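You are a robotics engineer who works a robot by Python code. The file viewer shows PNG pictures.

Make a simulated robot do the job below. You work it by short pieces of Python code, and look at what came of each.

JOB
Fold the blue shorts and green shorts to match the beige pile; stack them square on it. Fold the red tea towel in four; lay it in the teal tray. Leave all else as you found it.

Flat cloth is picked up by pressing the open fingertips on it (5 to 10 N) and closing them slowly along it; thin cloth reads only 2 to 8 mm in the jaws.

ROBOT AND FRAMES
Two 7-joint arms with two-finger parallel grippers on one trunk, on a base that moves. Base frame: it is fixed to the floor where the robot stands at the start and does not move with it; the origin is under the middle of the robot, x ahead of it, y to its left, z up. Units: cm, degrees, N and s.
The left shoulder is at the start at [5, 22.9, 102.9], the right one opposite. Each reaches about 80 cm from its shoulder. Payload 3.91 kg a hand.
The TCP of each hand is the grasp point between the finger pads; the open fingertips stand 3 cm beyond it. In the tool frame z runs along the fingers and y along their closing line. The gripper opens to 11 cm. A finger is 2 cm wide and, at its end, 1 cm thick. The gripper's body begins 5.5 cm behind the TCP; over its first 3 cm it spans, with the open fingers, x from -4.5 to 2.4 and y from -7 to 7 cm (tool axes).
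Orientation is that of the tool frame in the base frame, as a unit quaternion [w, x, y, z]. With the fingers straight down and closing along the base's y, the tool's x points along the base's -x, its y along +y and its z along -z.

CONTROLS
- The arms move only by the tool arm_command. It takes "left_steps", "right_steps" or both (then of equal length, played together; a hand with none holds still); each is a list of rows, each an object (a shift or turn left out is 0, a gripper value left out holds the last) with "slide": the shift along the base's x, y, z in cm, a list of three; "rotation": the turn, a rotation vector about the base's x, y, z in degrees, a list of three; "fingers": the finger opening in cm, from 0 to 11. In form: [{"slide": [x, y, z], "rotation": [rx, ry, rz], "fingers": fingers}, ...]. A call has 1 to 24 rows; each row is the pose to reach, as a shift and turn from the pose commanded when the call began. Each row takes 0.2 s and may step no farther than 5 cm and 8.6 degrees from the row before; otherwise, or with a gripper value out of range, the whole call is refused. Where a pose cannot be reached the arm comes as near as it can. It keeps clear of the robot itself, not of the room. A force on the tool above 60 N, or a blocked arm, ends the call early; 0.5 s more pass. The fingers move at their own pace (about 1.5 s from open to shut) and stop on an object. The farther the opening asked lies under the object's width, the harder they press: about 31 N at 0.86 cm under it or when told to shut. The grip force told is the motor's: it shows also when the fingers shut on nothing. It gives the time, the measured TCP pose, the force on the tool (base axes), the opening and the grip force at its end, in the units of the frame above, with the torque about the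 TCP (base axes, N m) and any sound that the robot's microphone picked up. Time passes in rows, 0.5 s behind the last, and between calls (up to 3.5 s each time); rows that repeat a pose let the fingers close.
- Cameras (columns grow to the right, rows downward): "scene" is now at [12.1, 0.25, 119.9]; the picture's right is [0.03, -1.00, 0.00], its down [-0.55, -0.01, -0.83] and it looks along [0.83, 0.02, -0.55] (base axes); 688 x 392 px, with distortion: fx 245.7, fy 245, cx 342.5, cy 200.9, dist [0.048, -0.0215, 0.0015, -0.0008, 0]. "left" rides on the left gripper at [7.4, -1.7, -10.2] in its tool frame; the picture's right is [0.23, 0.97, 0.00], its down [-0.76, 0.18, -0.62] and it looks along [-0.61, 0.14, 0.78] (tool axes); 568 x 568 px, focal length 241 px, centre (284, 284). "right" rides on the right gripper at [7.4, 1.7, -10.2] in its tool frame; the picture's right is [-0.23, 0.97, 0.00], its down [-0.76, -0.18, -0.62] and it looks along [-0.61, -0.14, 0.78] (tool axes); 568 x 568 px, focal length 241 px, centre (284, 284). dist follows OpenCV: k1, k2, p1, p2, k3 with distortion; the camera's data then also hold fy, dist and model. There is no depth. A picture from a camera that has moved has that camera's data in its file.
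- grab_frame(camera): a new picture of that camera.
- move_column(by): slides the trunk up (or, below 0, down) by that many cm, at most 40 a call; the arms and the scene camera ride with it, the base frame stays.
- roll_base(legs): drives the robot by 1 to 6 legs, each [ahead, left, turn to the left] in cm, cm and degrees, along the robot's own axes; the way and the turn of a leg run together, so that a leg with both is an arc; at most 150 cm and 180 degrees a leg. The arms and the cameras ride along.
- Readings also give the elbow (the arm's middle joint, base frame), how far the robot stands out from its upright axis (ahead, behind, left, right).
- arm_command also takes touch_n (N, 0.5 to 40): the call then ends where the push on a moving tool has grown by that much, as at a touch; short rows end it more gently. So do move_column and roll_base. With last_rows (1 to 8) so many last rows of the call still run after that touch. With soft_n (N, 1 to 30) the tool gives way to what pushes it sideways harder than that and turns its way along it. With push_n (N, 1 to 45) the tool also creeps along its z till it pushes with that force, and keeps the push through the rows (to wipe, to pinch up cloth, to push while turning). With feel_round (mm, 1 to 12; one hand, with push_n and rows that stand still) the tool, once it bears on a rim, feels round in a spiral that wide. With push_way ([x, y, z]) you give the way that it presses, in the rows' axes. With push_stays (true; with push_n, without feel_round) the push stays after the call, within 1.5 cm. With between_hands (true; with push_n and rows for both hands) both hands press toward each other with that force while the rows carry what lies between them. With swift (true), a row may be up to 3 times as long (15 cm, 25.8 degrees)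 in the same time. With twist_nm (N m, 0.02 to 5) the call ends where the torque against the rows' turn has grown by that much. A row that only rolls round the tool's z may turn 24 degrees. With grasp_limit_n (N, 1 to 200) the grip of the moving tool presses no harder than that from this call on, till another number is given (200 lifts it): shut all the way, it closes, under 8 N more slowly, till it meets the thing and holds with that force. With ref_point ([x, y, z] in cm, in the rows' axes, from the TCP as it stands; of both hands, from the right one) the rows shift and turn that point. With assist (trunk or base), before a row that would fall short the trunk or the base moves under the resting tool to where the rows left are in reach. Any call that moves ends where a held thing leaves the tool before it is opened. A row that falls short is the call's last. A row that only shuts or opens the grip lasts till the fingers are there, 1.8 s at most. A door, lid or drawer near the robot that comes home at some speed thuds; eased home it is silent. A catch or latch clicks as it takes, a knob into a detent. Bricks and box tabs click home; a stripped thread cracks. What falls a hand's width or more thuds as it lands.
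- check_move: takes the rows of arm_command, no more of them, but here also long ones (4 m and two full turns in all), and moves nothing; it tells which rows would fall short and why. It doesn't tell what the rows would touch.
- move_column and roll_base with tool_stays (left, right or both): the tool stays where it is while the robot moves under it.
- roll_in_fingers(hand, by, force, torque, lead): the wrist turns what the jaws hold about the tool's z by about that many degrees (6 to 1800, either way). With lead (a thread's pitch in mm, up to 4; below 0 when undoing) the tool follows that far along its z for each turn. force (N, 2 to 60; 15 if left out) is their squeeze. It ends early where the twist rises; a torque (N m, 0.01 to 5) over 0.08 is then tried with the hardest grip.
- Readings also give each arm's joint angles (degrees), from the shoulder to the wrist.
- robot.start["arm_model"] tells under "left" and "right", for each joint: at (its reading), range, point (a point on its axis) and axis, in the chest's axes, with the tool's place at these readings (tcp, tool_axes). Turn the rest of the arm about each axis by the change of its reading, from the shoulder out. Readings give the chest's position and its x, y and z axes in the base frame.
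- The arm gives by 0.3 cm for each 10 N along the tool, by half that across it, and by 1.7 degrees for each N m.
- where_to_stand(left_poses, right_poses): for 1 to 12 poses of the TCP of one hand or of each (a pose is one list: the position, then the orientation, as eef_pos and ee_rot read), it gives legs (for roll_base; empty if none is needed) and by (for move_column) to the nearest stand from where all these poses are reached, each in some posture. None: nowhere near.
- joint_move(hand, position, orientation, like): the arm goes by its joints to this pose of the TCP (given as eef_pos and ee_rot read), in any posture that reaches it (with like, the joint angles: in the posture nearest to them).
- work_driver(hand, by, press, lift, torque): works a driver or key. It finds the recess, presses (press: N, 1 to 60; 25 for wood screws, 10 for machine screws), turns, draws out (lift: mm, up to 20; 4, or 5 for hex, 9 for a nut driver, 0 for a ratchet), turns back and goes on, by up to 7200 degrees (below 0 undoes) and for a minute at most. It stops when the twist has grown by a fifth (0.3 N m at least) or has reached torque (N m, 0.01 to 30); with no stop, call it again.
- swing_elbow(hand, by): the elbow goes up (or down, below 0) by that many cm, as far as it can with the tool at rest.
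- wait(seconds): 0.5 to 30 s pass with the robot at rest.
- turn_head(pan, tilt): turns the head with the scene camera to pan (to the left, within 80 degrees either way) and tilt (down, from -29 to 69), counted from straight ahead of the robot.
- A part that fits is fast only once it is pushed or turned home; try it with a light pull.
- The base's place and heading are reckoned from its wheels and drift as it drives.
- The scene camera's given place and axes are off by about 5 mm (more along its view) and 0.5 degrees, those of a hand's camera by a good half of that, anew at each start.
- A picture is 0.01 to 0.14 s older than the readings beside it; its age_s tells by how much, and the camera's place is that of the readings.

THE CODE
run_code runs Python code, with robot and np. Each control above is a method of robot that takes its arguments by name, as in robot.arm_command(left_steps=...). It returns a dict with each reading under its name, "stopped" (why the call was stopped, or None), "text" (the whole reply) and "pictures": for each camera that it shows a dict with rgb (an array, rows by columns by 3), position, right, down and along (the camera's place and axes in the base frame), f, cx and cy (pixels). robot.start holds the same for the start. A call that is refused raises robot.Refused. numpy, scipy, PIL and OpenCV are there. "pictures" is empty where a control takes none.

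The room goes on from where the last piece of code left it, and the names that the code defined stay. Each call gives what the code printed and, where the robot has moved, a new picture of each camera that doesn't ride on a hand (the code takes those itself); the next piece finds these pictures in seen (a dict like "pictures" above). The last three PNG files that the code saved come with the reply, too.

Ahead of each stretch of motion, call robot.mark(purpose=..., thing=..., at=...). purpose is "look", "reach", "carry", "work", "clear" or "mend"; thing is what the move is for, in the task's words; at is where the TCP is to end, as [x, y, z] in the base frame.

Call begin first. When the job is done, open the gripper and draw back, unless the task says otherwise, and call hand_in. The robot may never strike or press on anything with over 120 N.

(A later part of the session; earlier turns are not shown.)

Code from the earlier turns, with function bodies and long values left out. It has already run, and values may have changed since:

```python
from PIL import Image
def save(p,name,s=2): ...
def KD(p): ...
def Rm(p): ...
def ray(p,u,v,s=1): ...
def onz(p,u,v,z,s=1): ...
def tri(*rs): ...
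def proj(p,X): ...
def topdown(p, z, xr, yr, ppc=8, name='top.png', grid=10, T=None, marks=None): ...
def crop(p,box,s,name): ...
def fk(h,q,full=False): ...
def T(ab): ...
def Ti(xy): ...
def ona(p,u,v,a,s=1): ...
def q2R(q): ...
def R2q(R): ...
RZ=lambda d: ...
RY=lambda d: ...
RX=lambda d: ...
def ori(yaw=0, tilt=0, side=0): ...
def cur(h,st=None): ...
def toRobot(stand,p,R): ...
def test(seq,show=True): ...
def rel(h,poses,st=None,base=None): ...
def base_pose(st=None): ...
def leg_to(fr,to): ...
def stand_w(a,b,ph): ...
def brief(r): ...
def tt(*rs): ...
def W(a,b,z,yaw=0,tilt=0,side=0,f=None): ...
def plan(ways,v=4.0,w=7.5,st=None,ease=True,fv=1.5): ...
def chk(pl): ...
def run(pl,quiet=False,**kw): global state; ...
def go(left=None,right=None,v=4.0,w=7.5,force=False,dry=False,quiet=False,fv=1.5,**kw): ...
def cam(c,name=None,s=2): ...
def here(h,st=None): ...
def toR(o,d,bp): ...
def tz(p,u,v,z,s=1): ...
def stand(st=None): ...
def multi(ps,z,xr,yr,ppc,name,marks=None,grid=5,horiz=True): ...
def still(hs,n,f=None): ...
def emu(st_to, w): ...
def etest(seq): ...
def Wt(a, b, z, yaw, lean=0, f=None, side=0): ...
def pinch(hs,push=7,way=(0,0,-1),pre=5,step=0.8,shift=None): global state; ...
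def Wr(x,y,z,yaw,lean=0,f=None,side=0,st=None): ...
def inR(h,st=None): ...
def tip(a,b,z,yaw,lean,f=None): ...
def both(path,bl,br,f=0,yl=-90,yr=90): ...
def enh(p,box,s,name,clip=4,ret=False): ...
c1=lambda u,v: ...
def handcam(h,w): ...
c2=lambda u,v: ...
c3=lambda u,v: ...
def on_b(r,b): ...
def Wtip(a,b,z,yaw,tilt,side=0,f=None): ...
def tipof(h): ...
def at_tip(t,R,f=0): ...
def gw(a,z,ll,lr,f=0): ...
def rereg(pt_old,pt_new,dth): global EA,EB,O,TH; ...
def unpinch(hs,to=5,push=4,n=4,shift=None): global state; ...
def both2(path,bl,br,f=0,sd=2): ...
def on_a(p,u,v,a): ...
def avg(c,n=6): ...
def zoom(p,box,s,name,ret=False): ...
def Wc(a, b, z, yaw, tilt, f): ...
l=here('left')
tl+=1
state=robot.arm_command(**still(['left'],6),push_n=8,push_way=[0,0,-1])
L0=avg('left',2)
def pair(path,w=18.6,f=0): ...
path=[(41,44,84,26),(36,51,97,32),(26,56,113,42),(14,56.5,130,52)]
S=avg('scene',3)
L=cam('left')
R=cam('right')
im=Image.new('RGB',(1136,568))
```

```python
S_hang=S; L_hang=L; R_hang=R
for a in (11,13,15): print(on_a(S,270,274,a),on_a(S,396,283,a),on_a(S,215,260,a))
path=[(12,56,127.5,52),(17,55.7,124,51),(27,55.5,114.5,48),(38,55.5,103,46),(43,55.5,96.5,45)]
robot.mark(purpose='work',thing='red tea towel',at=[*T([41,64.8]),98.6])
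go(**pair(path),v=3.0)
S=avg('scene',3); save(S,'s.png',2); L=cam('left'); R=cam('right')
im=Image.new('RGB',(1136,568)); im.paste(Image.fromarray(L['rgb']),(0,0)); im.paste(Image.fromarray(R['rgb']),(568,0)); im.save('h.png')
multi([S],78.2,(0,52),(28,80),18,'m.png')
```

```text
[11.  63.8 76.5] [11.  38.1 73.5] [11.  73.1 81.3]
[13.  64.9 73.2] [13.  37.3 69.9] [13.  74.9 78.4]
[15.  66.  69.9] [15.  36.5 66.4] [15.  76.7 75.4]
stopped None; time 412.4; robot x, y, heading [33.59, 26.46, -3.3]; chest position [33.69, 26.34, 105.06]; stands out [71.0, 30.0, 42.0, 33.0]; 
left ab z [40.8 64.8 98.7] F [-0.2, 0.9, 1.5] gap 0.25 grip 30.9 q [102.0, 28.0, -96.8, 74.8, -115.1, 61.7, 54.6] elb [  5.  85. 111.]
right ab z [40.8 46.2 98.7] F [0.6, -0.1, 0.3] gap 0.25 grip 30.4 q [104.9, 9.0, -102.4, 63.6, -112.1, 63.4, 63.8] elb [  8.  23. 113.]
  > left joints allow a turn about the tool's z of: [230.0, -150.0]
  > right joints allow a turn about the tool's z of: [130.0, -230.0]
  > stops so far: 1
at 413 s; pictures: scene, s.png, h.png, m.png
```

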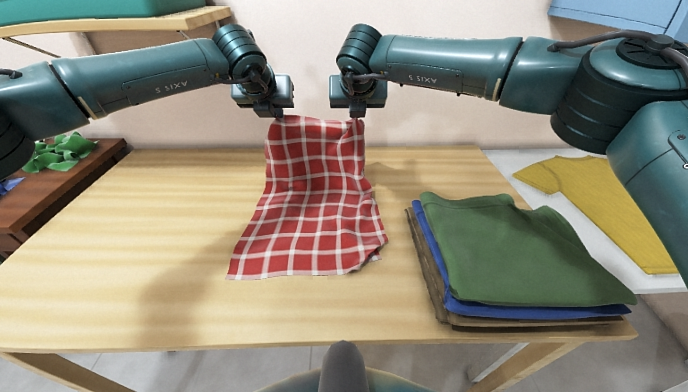

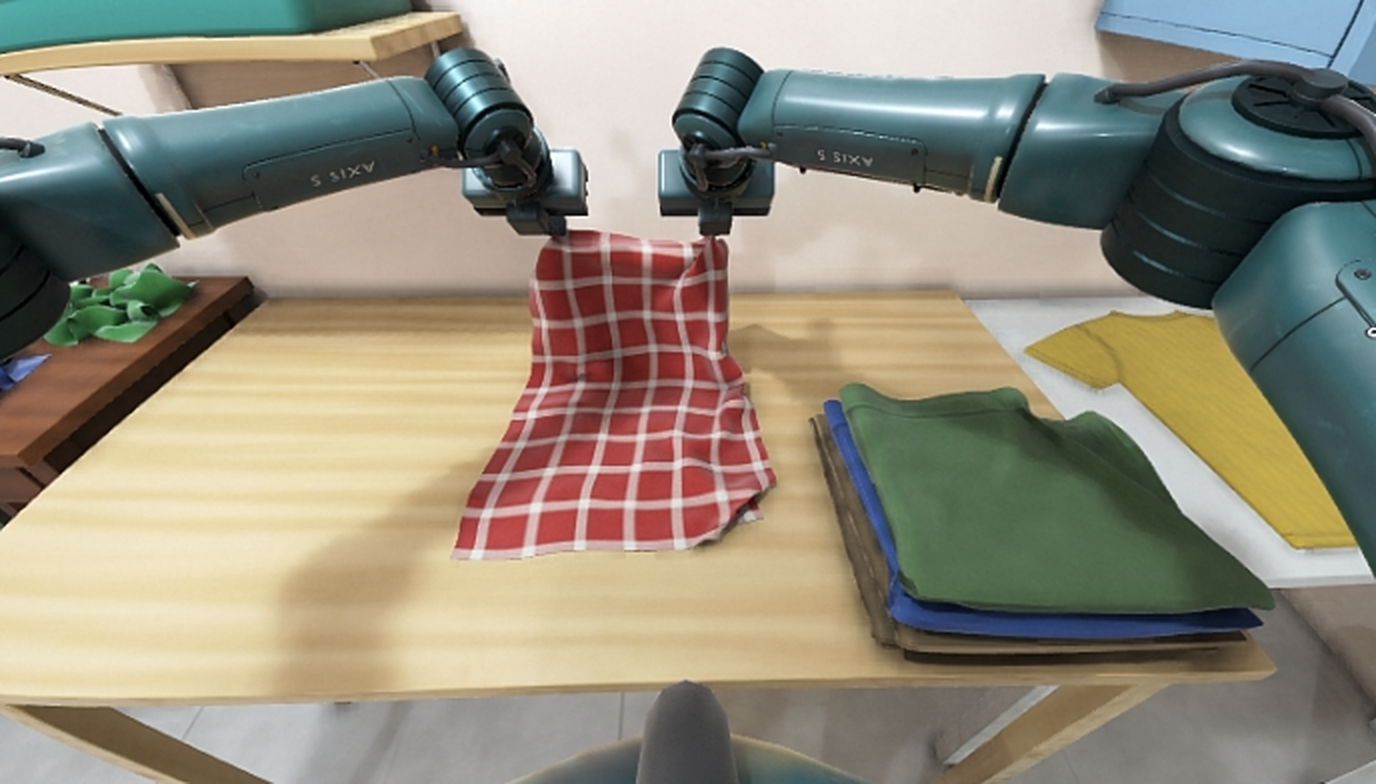

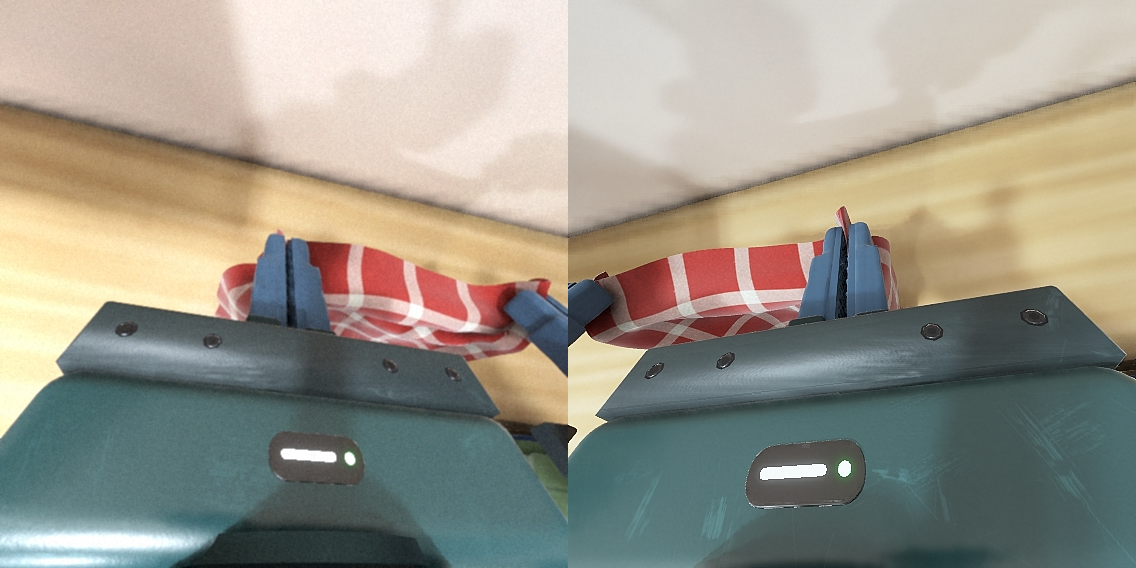

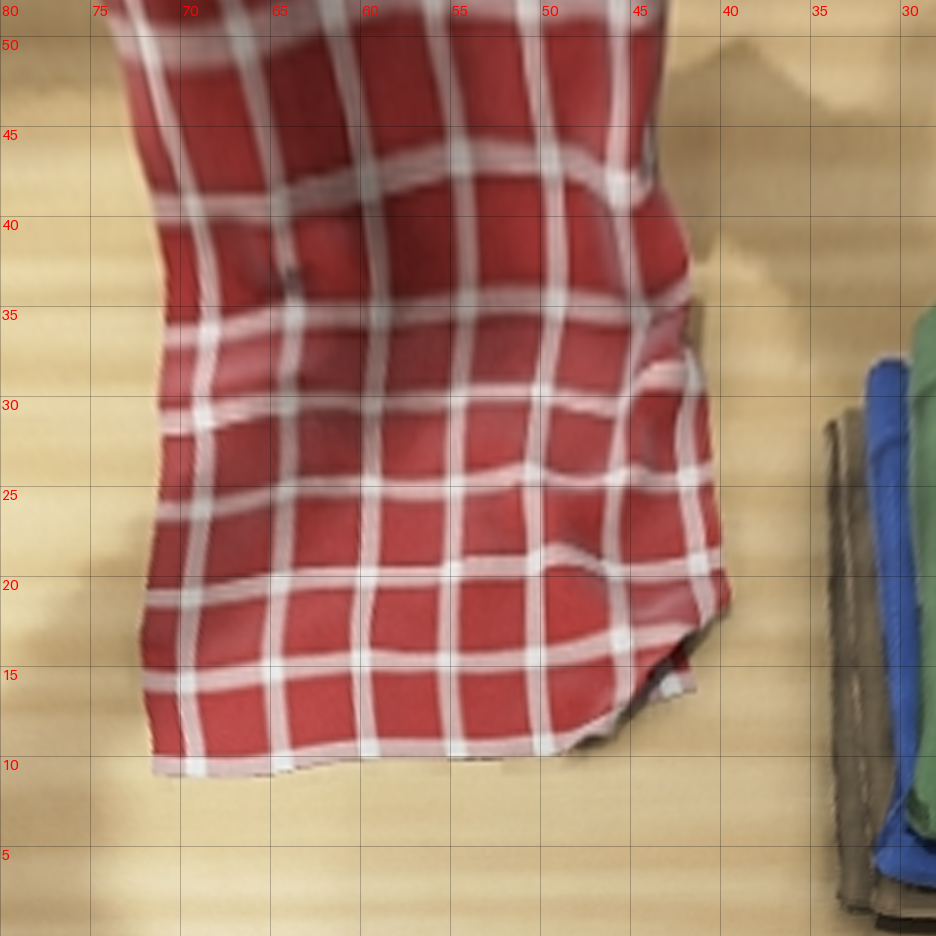

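```python
zoom(S,(215,105,400,290),6,'e1.png'); zoom(S,(330,220,400,290),12,'e2.png'); zoom(S_hang,(330,220,410,295),12,'e3.png')
```

```text
at 413 s; pictures: e1.png, e2.png, e3.png
```

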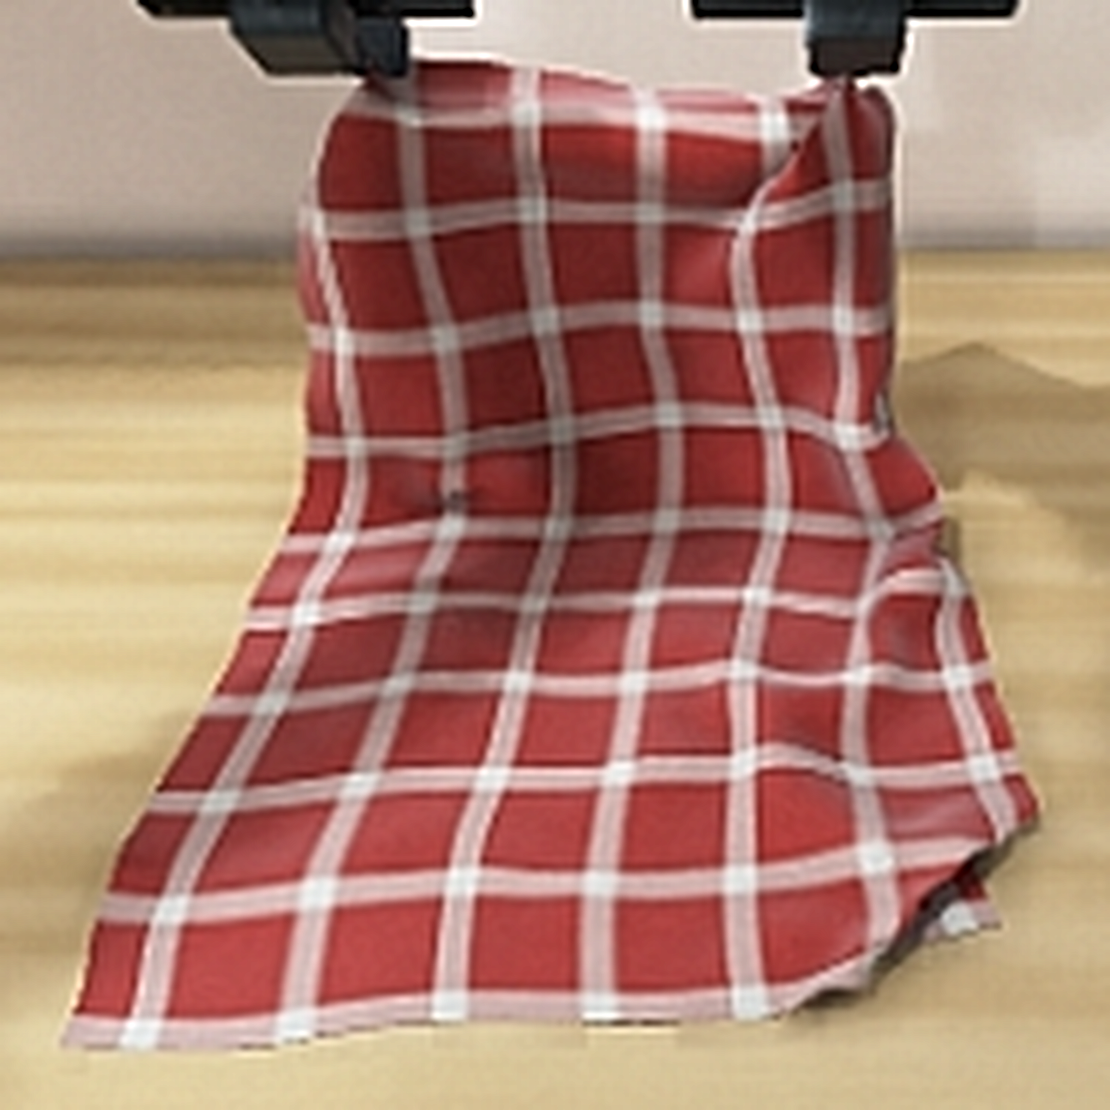

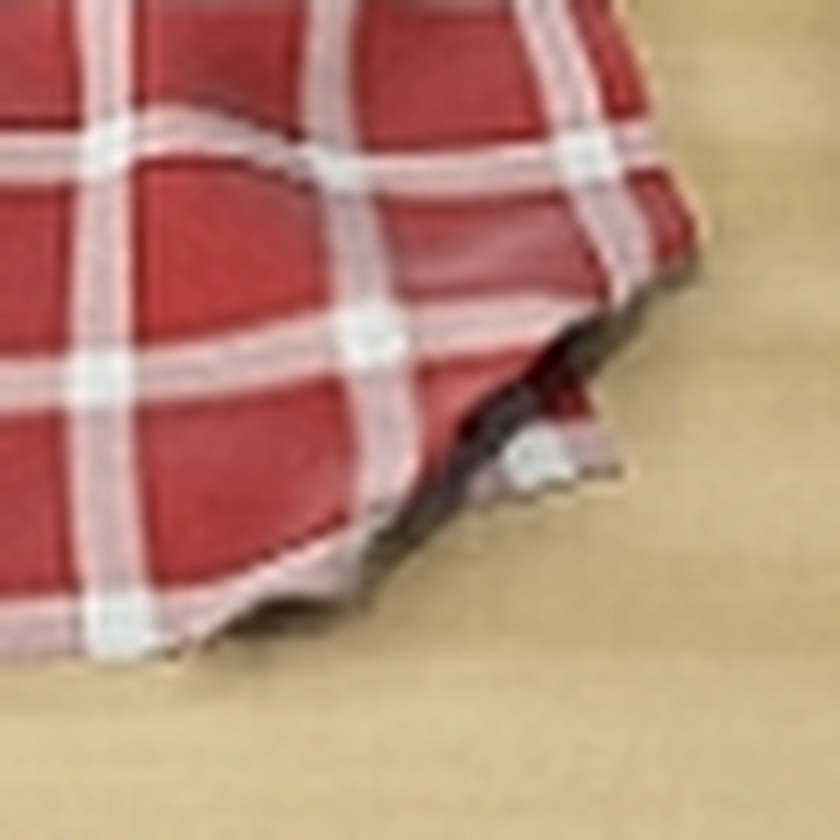

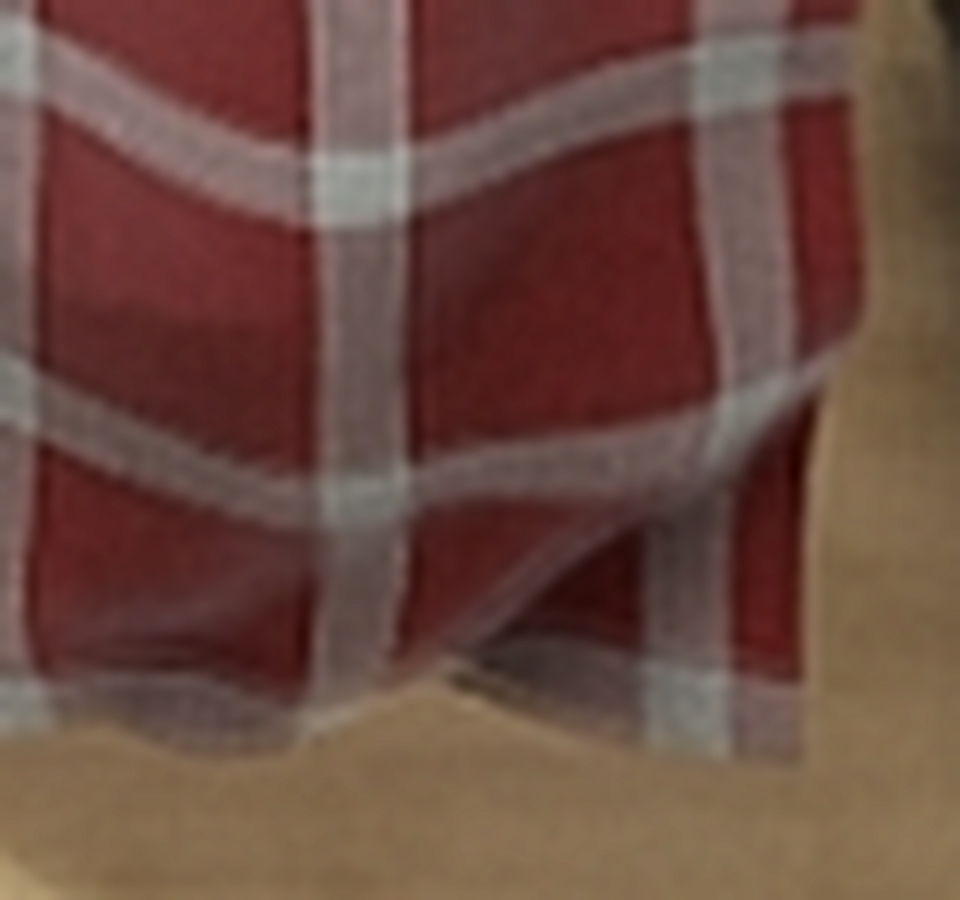

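```python
path=[(46,57.5,94.5,47),(50,59.5,91.5,50)]
robot.mark(purpose='work',thing='red tea towel',at=[*T([47.7,68.8]),93.4])
go(**pair(path),v=2.0)
S=avg('scene',3); zoom(S,(185,105,400,290),5,'e1.png')
multi([S],78.2,(0,52),(28,80),18,'m.png')
```

```text
stopped None; time 414.3; robot x, y, heading [33.59, 26.46, -3.3]; chest position [33.69, 26.34, 105.1]; stands out [78.0, 30.0, 40.0, 30.0]; 
left ab z [47.7 68.9 93.4] F [-0.1, 0.3, 1.4] gap 0.25 grip 30.6 q [94.6, 23.3, -98.7, 55.1, -115.1, 46.1, 44.6] elb [  6.  82. 107.]
right ab z [47.8 50.2 93.4] F [0.7, 0.4, 0.1] gap 0.25 grip 31.5 q [93.4, -11.0, -102.2, 24.8, -112.6, 49.5, 49.9] elb [  8.  34. 106.]
  > left joints allow a turn about the tool's z of: [220.0, -140.0]
  > right joints allow a turn about the tool's z of: [120.0, -220.0]
  > stops so far: 1
at 414 s; pictures: scene, e1.png, m.png
```

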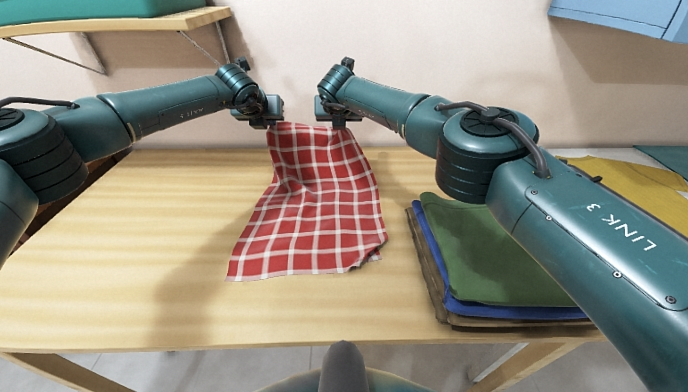

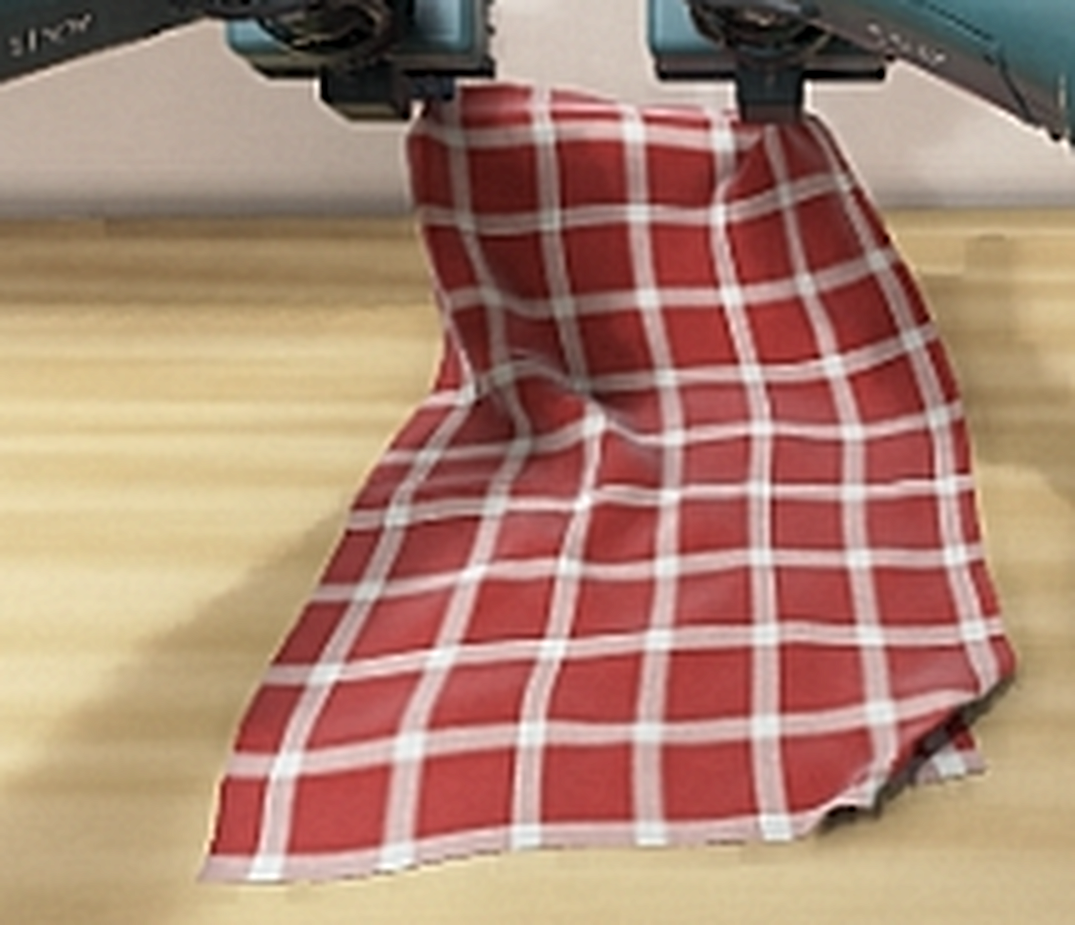

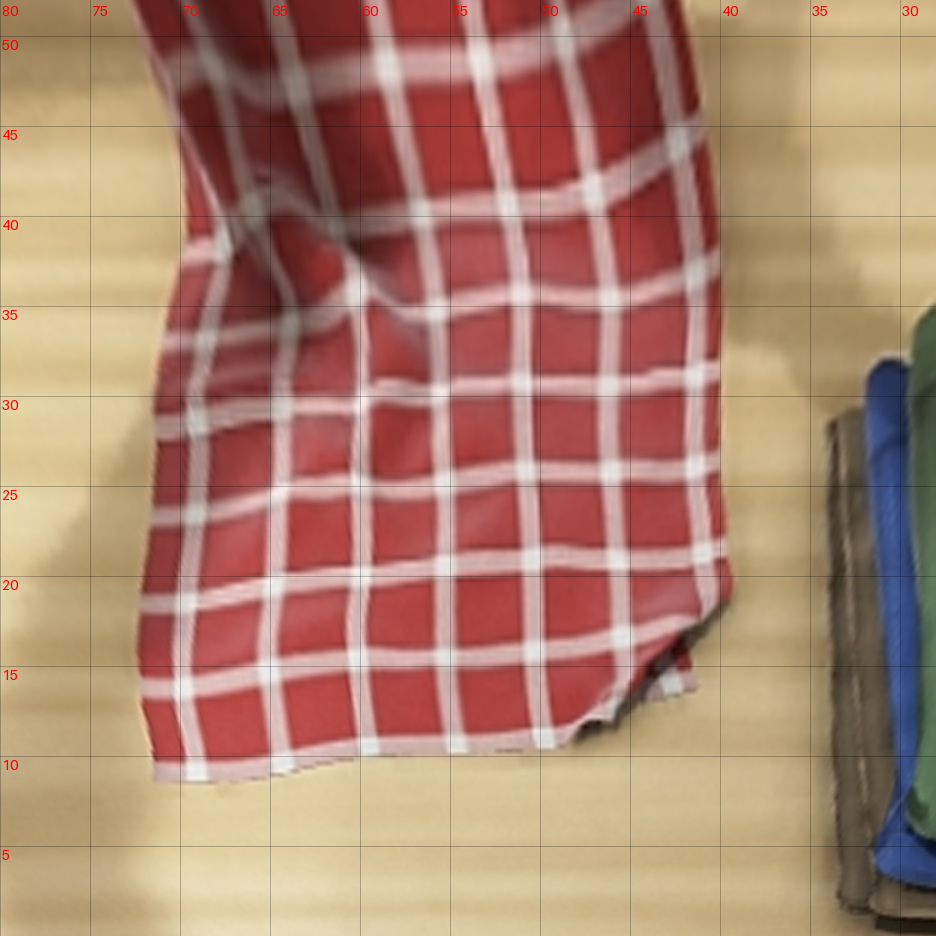

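```python
def pair2(path,w=18.6,f=0,sk=0.6):
    return dict(left=[Wtip(a-sk,b+w/2,z,0,t,0,f) for a,b,z,t in path],right=[Wtip(a+sk,b-w/2,z,0,t,0,f) for a,b,z,t in path])
path=[(44,56.5,97,46),(34,55.7,97,42),(25,55.7,90,38),(19,55.7,81,35)]
robot.mark(purpose='work',thing='red tea towel',at=[*T([16.7,65]),83.5])
go(**pair2(path),v=2.8)
S=avg('scene',3); zoom(S,(185,135,420,300),5,'e1.png'); L=avg('left',2); R=cam('right')
im=Image.new('RGB',(1136,568)); im.paste(Image.fromarray(L['rgb']),(0,0)); im.paste(Image.fromarray(R['rgb']),(568,0)); im.save('h.png')
multi([S,L,R],78.6,(2,42),(34,78),10,'m.png')
```

```text
stopped None; time 418.1; robot x, y, heading [33.59, 26.46, -3.3]; chest position [33.73, 26.37, 104.99]; stands out [48.0, 30.0, 51.0, 37.0]; 
left ab z [16.7 64.9 83.5] F [-0.2, 0.6, 1.2] gap 0.25 grip 31.4 q [94.4, 47.5, -107.7, 129.1, -132.9, 74.1, 90.9] elb [ -1.  94. 106.]
right ab z [17.8 46.4 83.4] F [0.6, -0.1, 0.2] gap 0.25 grip 31.6 q [99.6, 18.6, -111.1, 115.1, -124.9, 76.6, 106.0] elb [  8.  18. 109.]
  > left joints allow a turn about the tool's z of: [290.0, -130.0]
  > right joints allow a turn about the tool's z of: [110.0, -300.0]
  > stops so far: 1
at 418 s; pictures: scene, e1.png, h.png, m.png
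```

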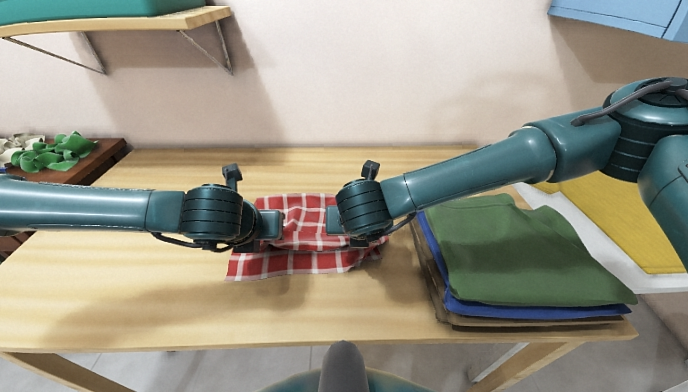

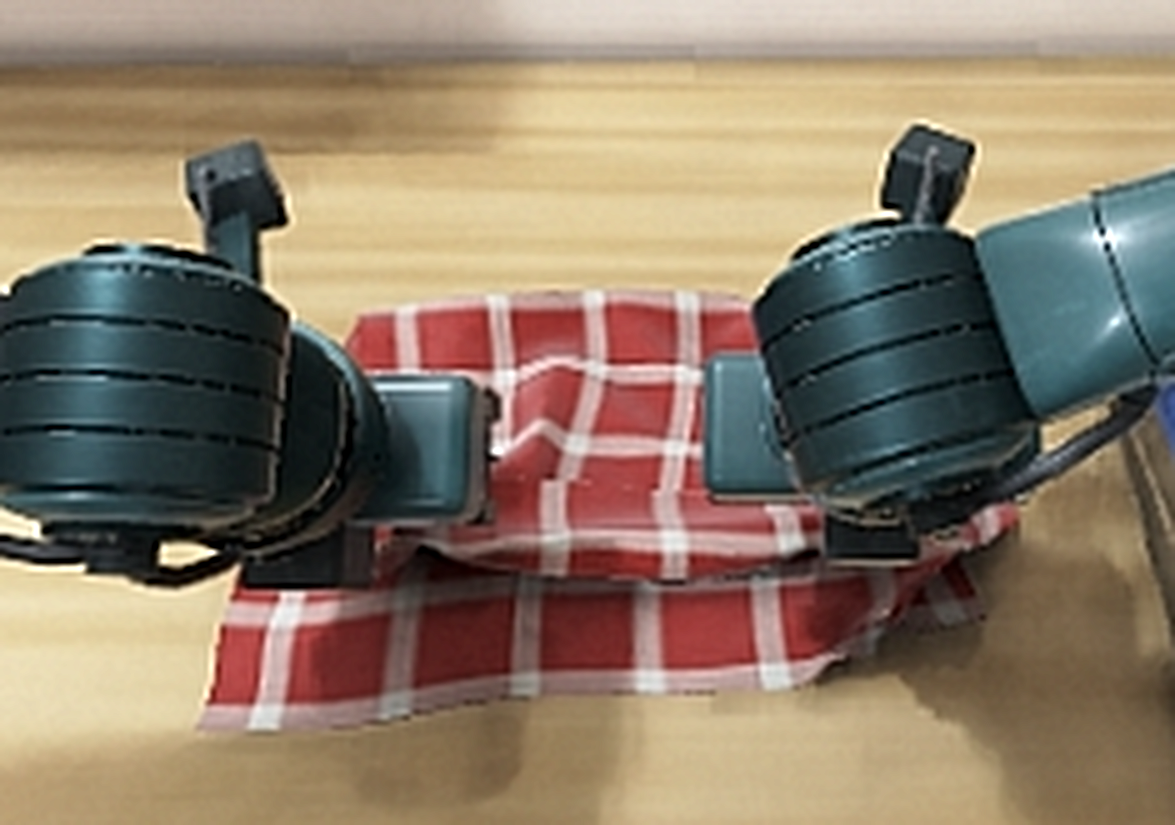

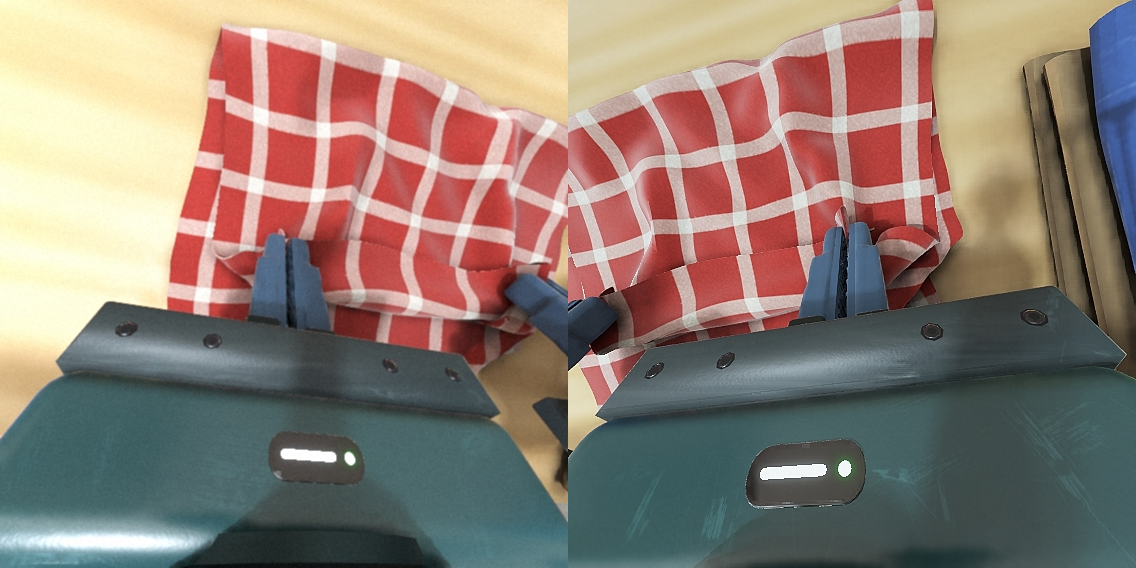

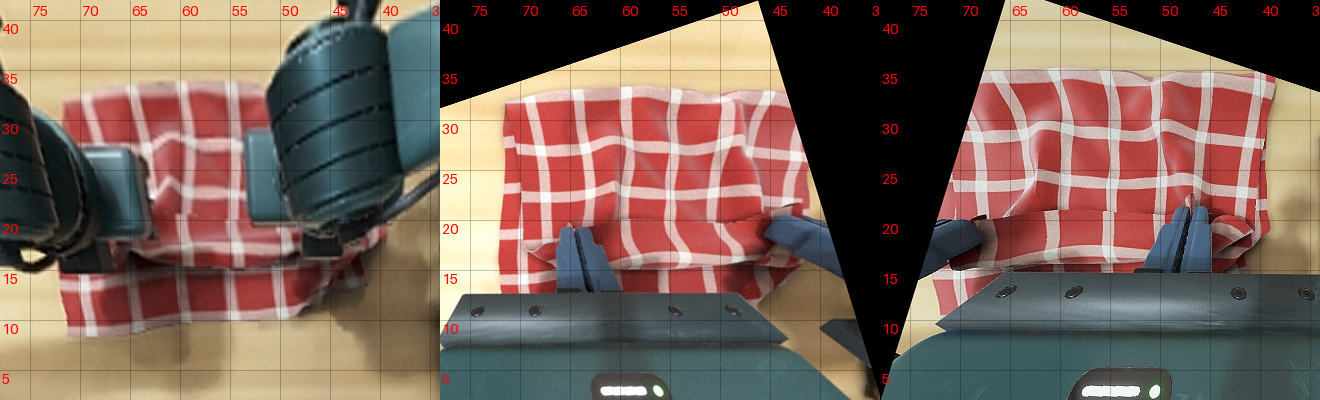

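```python
go(**pair2([(17.3,55.7,80.3,34)]),v=1.2,quiet=True)
robot.mark(purpose='clear',thing='red tea towel',at=[*T([15,67.5]),83])
go(**pair2([(17.3,55.7,80.3,34)],w=24,f=5.5),v=1.2,fv=1.2)
S=avg('scene',3); zoom(S,(185,135,420,300),5,'e1.png'); L=avg('left',2); R=cam('right')
im=Image.new('RGB',(1136,568)); im.paste(Image.fromarray(L['rgb']),(0,0)); im.paste(Image.fromarray(R['rgb']),(568,0)); im.save('h.png')
multi([S,L,R],78.6,(2,42),(34,78),10,'m.png')
```

```text
stopped None; time 420.7; robot x, y, heading [33.59, 26.46, -3.3]; chest position [33.7, 26.35, 105.06]; stands out [46.0, 30.0, 53.0, 40.0]; 
left ab z [15.  67.7 82.8] F [-0.2, 0.6, 1.1] gap 5.49 grip 0.0 q [94.5, 53.8, -110.0, 132.8, -134.8, 72.5, 89.0] elb [ -3.  96. 106.]
right ab z [16.2 43.7 82.8] F [0.5, -0.1, 0.3] gap 5.49 grip 0.0 q [99.4, 23.5, -112.4, 120.9, -126.7, 77.0, 106.4] elb [  7.  16. 109.]
  > left joints allow a turn about the tool's z of: [280.0, -90.0]
  > right joints allow a turn about the tool's z of: [110.0, -300.0]
  > stops so far: 1
at 421 s; pictures: scene, e1.png, h.png, m.png
```

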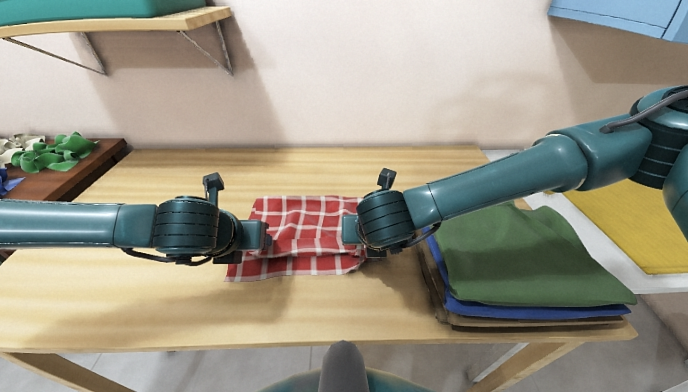

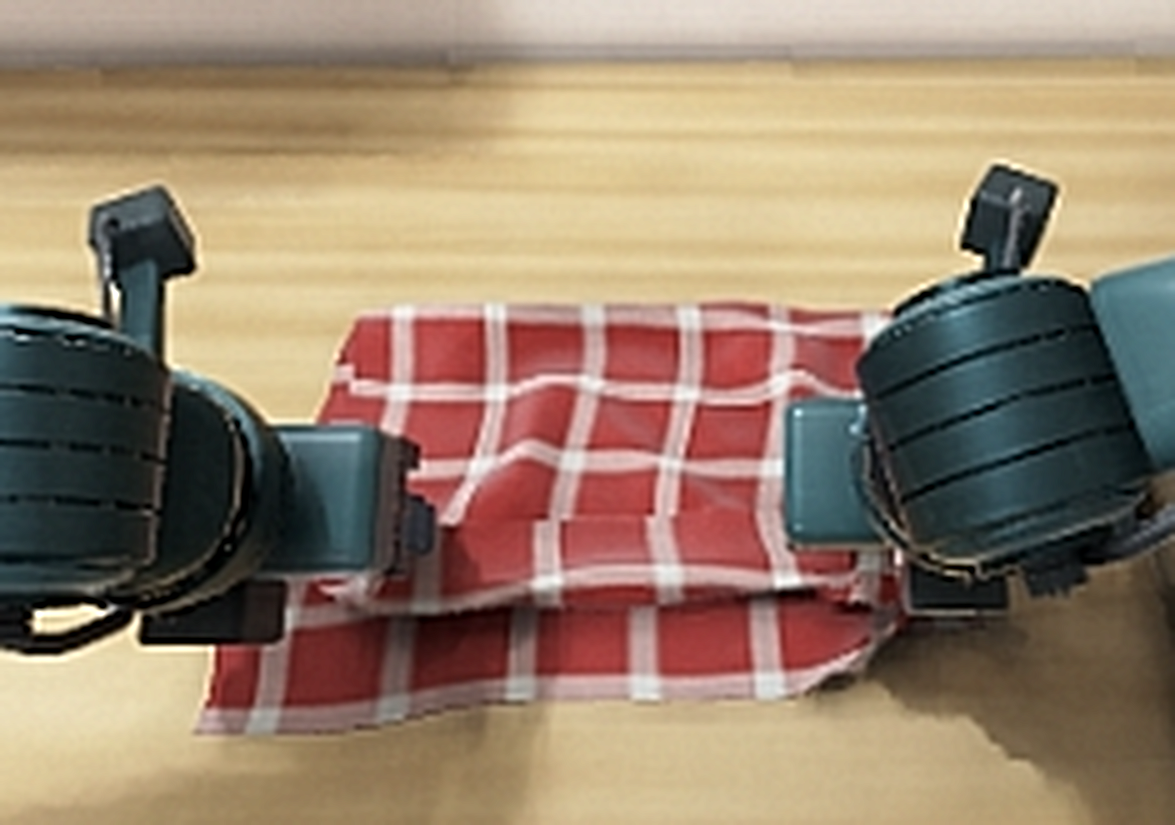

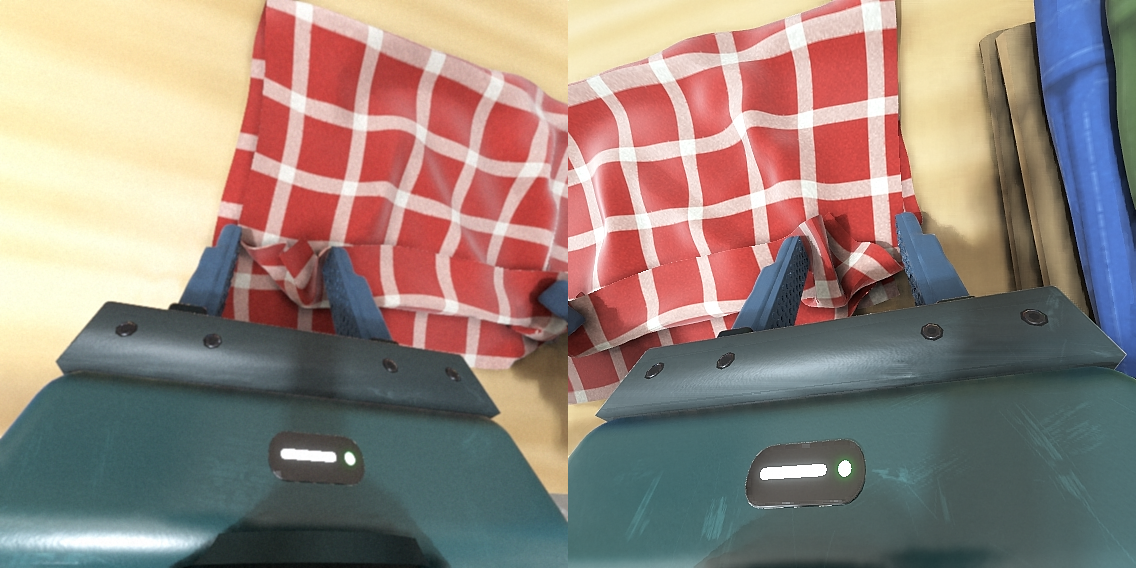

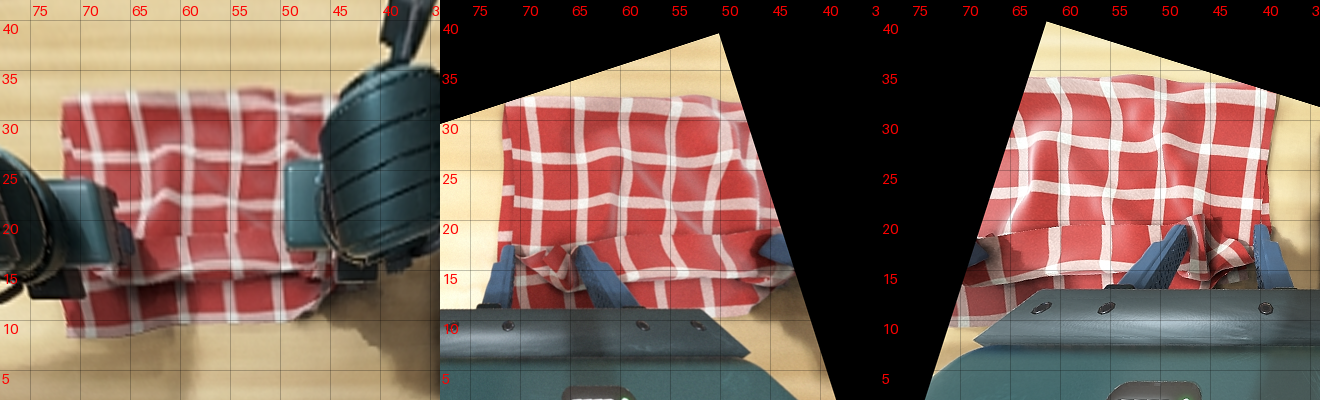

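```python
def pr2(a,z,t,w,f,sk=0.6,bc=55.6): return Wtip(a-sk,bc+w/2,z,0,t,0,f),Wtip(a+sk,bc-w/2,z,0,t,0,f)
def pp(lst): 
    x=[pr2(*q) for q in lst]; return dict(left=[q[0] for q in x],right=[q[1] for q in x])
robot.mark(purpose='work',thing='red tea towel',at=[*T([8,66.5]),81.8])
go(**pp([(18.3,82.3,22,22,6.5),(21,82,2,19,7),(21.6,78.8,-10,18,7)]),v=2.5,quiet=True)
go(**pp([(16,78.75,-10,18.6,7),(12,78.75,-8,20.5,7),(7.5,78.8,-5,22.5,7)]),v=1.5)
go(**pp([(6.8,81.5,-3,23,7),(9,87,5,24,6)]),v=2.5,quiet=True)
S=avg('scene',3); zoom(S,(185,135,420,300),5,'e1.png'); L=avg('left',2); R=cam('right')
im=Image.new('RGB',(1136,568)); im.paste(Image.fromarray(L['rgb']),(0,0)); im.paste(Image.fromarray(R['rgb']),(568,0)); im.save('h.png')
multi([S,L,R],78.6,(2,42),(34,78),10,'m.png')
```

```text
stopped None; time 425.3; robot x, y, heading [33.59, 26.46, -3.3]; chest position [33.7, 26.36, 104.9]; stands out [47.0, 30.0, 52.0, 40.0]; 
left ab z [ 7.1 66.9 81.9] F [0.0, 0.5, 0.7] gap 7.1 grip 0.0 q [97.1, 50.0, -106.5, 124.4, -88.0, 79.6, 72.6] elb [ -2.  95. 107.]
right ab z [ 8.4 44.3 81.8] F [0.6, -0.3, 0.5] gap 6.97 grip 0.1 q [95.6, 24.6, -103.8, 112.5, -84.9, 77.7, 87.0] elb [  7.  15. 107.]
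  > left joints allow a turn about the tool's z of: [240.0, -100.0]
  > right joints allow a turn about the tool's z of: [110.0, -260.0]
  > stops so far: 1
at 427 s; pictures: scene, e1.png, h.png, m.png
```

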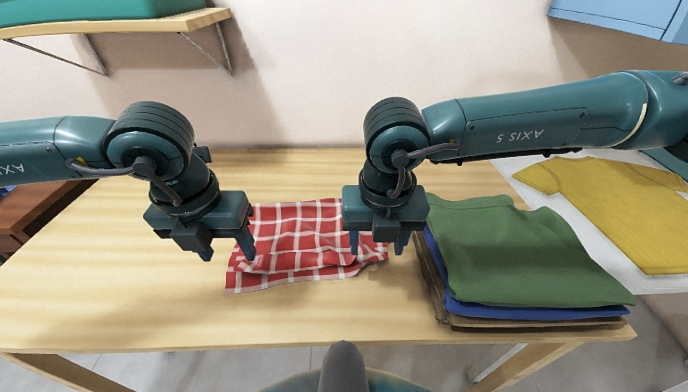

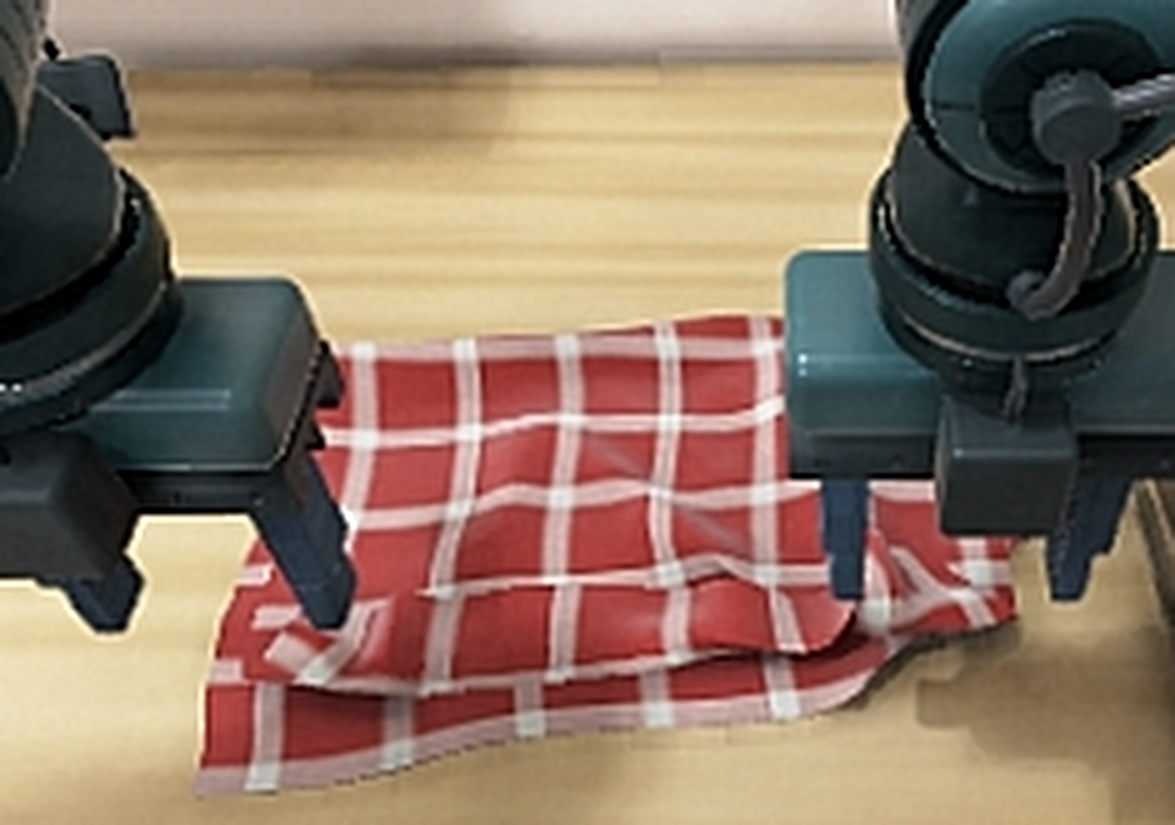

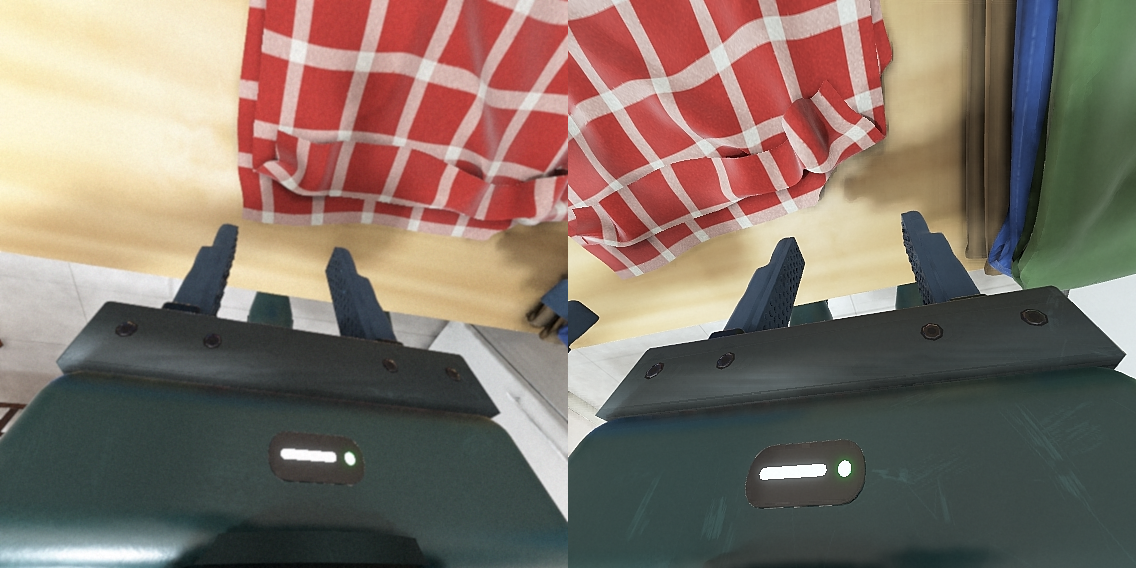

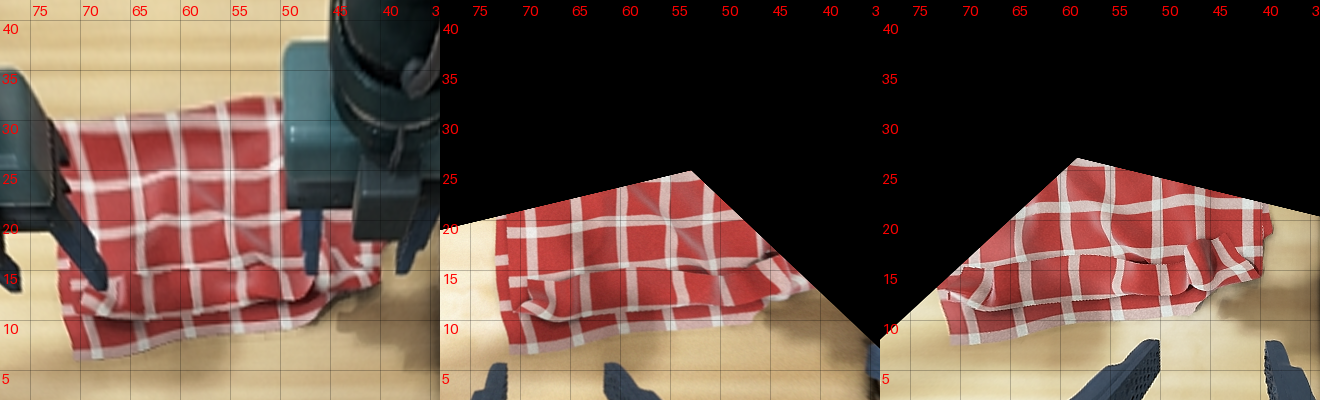

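```python
im=Image.new('RGB',(1400,700))
im.paste(topdown(L,78.5,(4,24),(56,76),35,None,2,T),(0,0)); im.paste(topdown(R,78.5,(4,24),(36,56),35,None,2,T),(700,0)); im.save('m.png')
im=Image.new('RGB',(1400,700)); im.paste(zoom(L,(225,95,365,235),5,None),(0,0)); im.paste(zoom(R,(190,70,330,210),5,None),(700,0)); im.save('e1.png')
```

```text
at 427 s; pictures: m.png, e1.png
```

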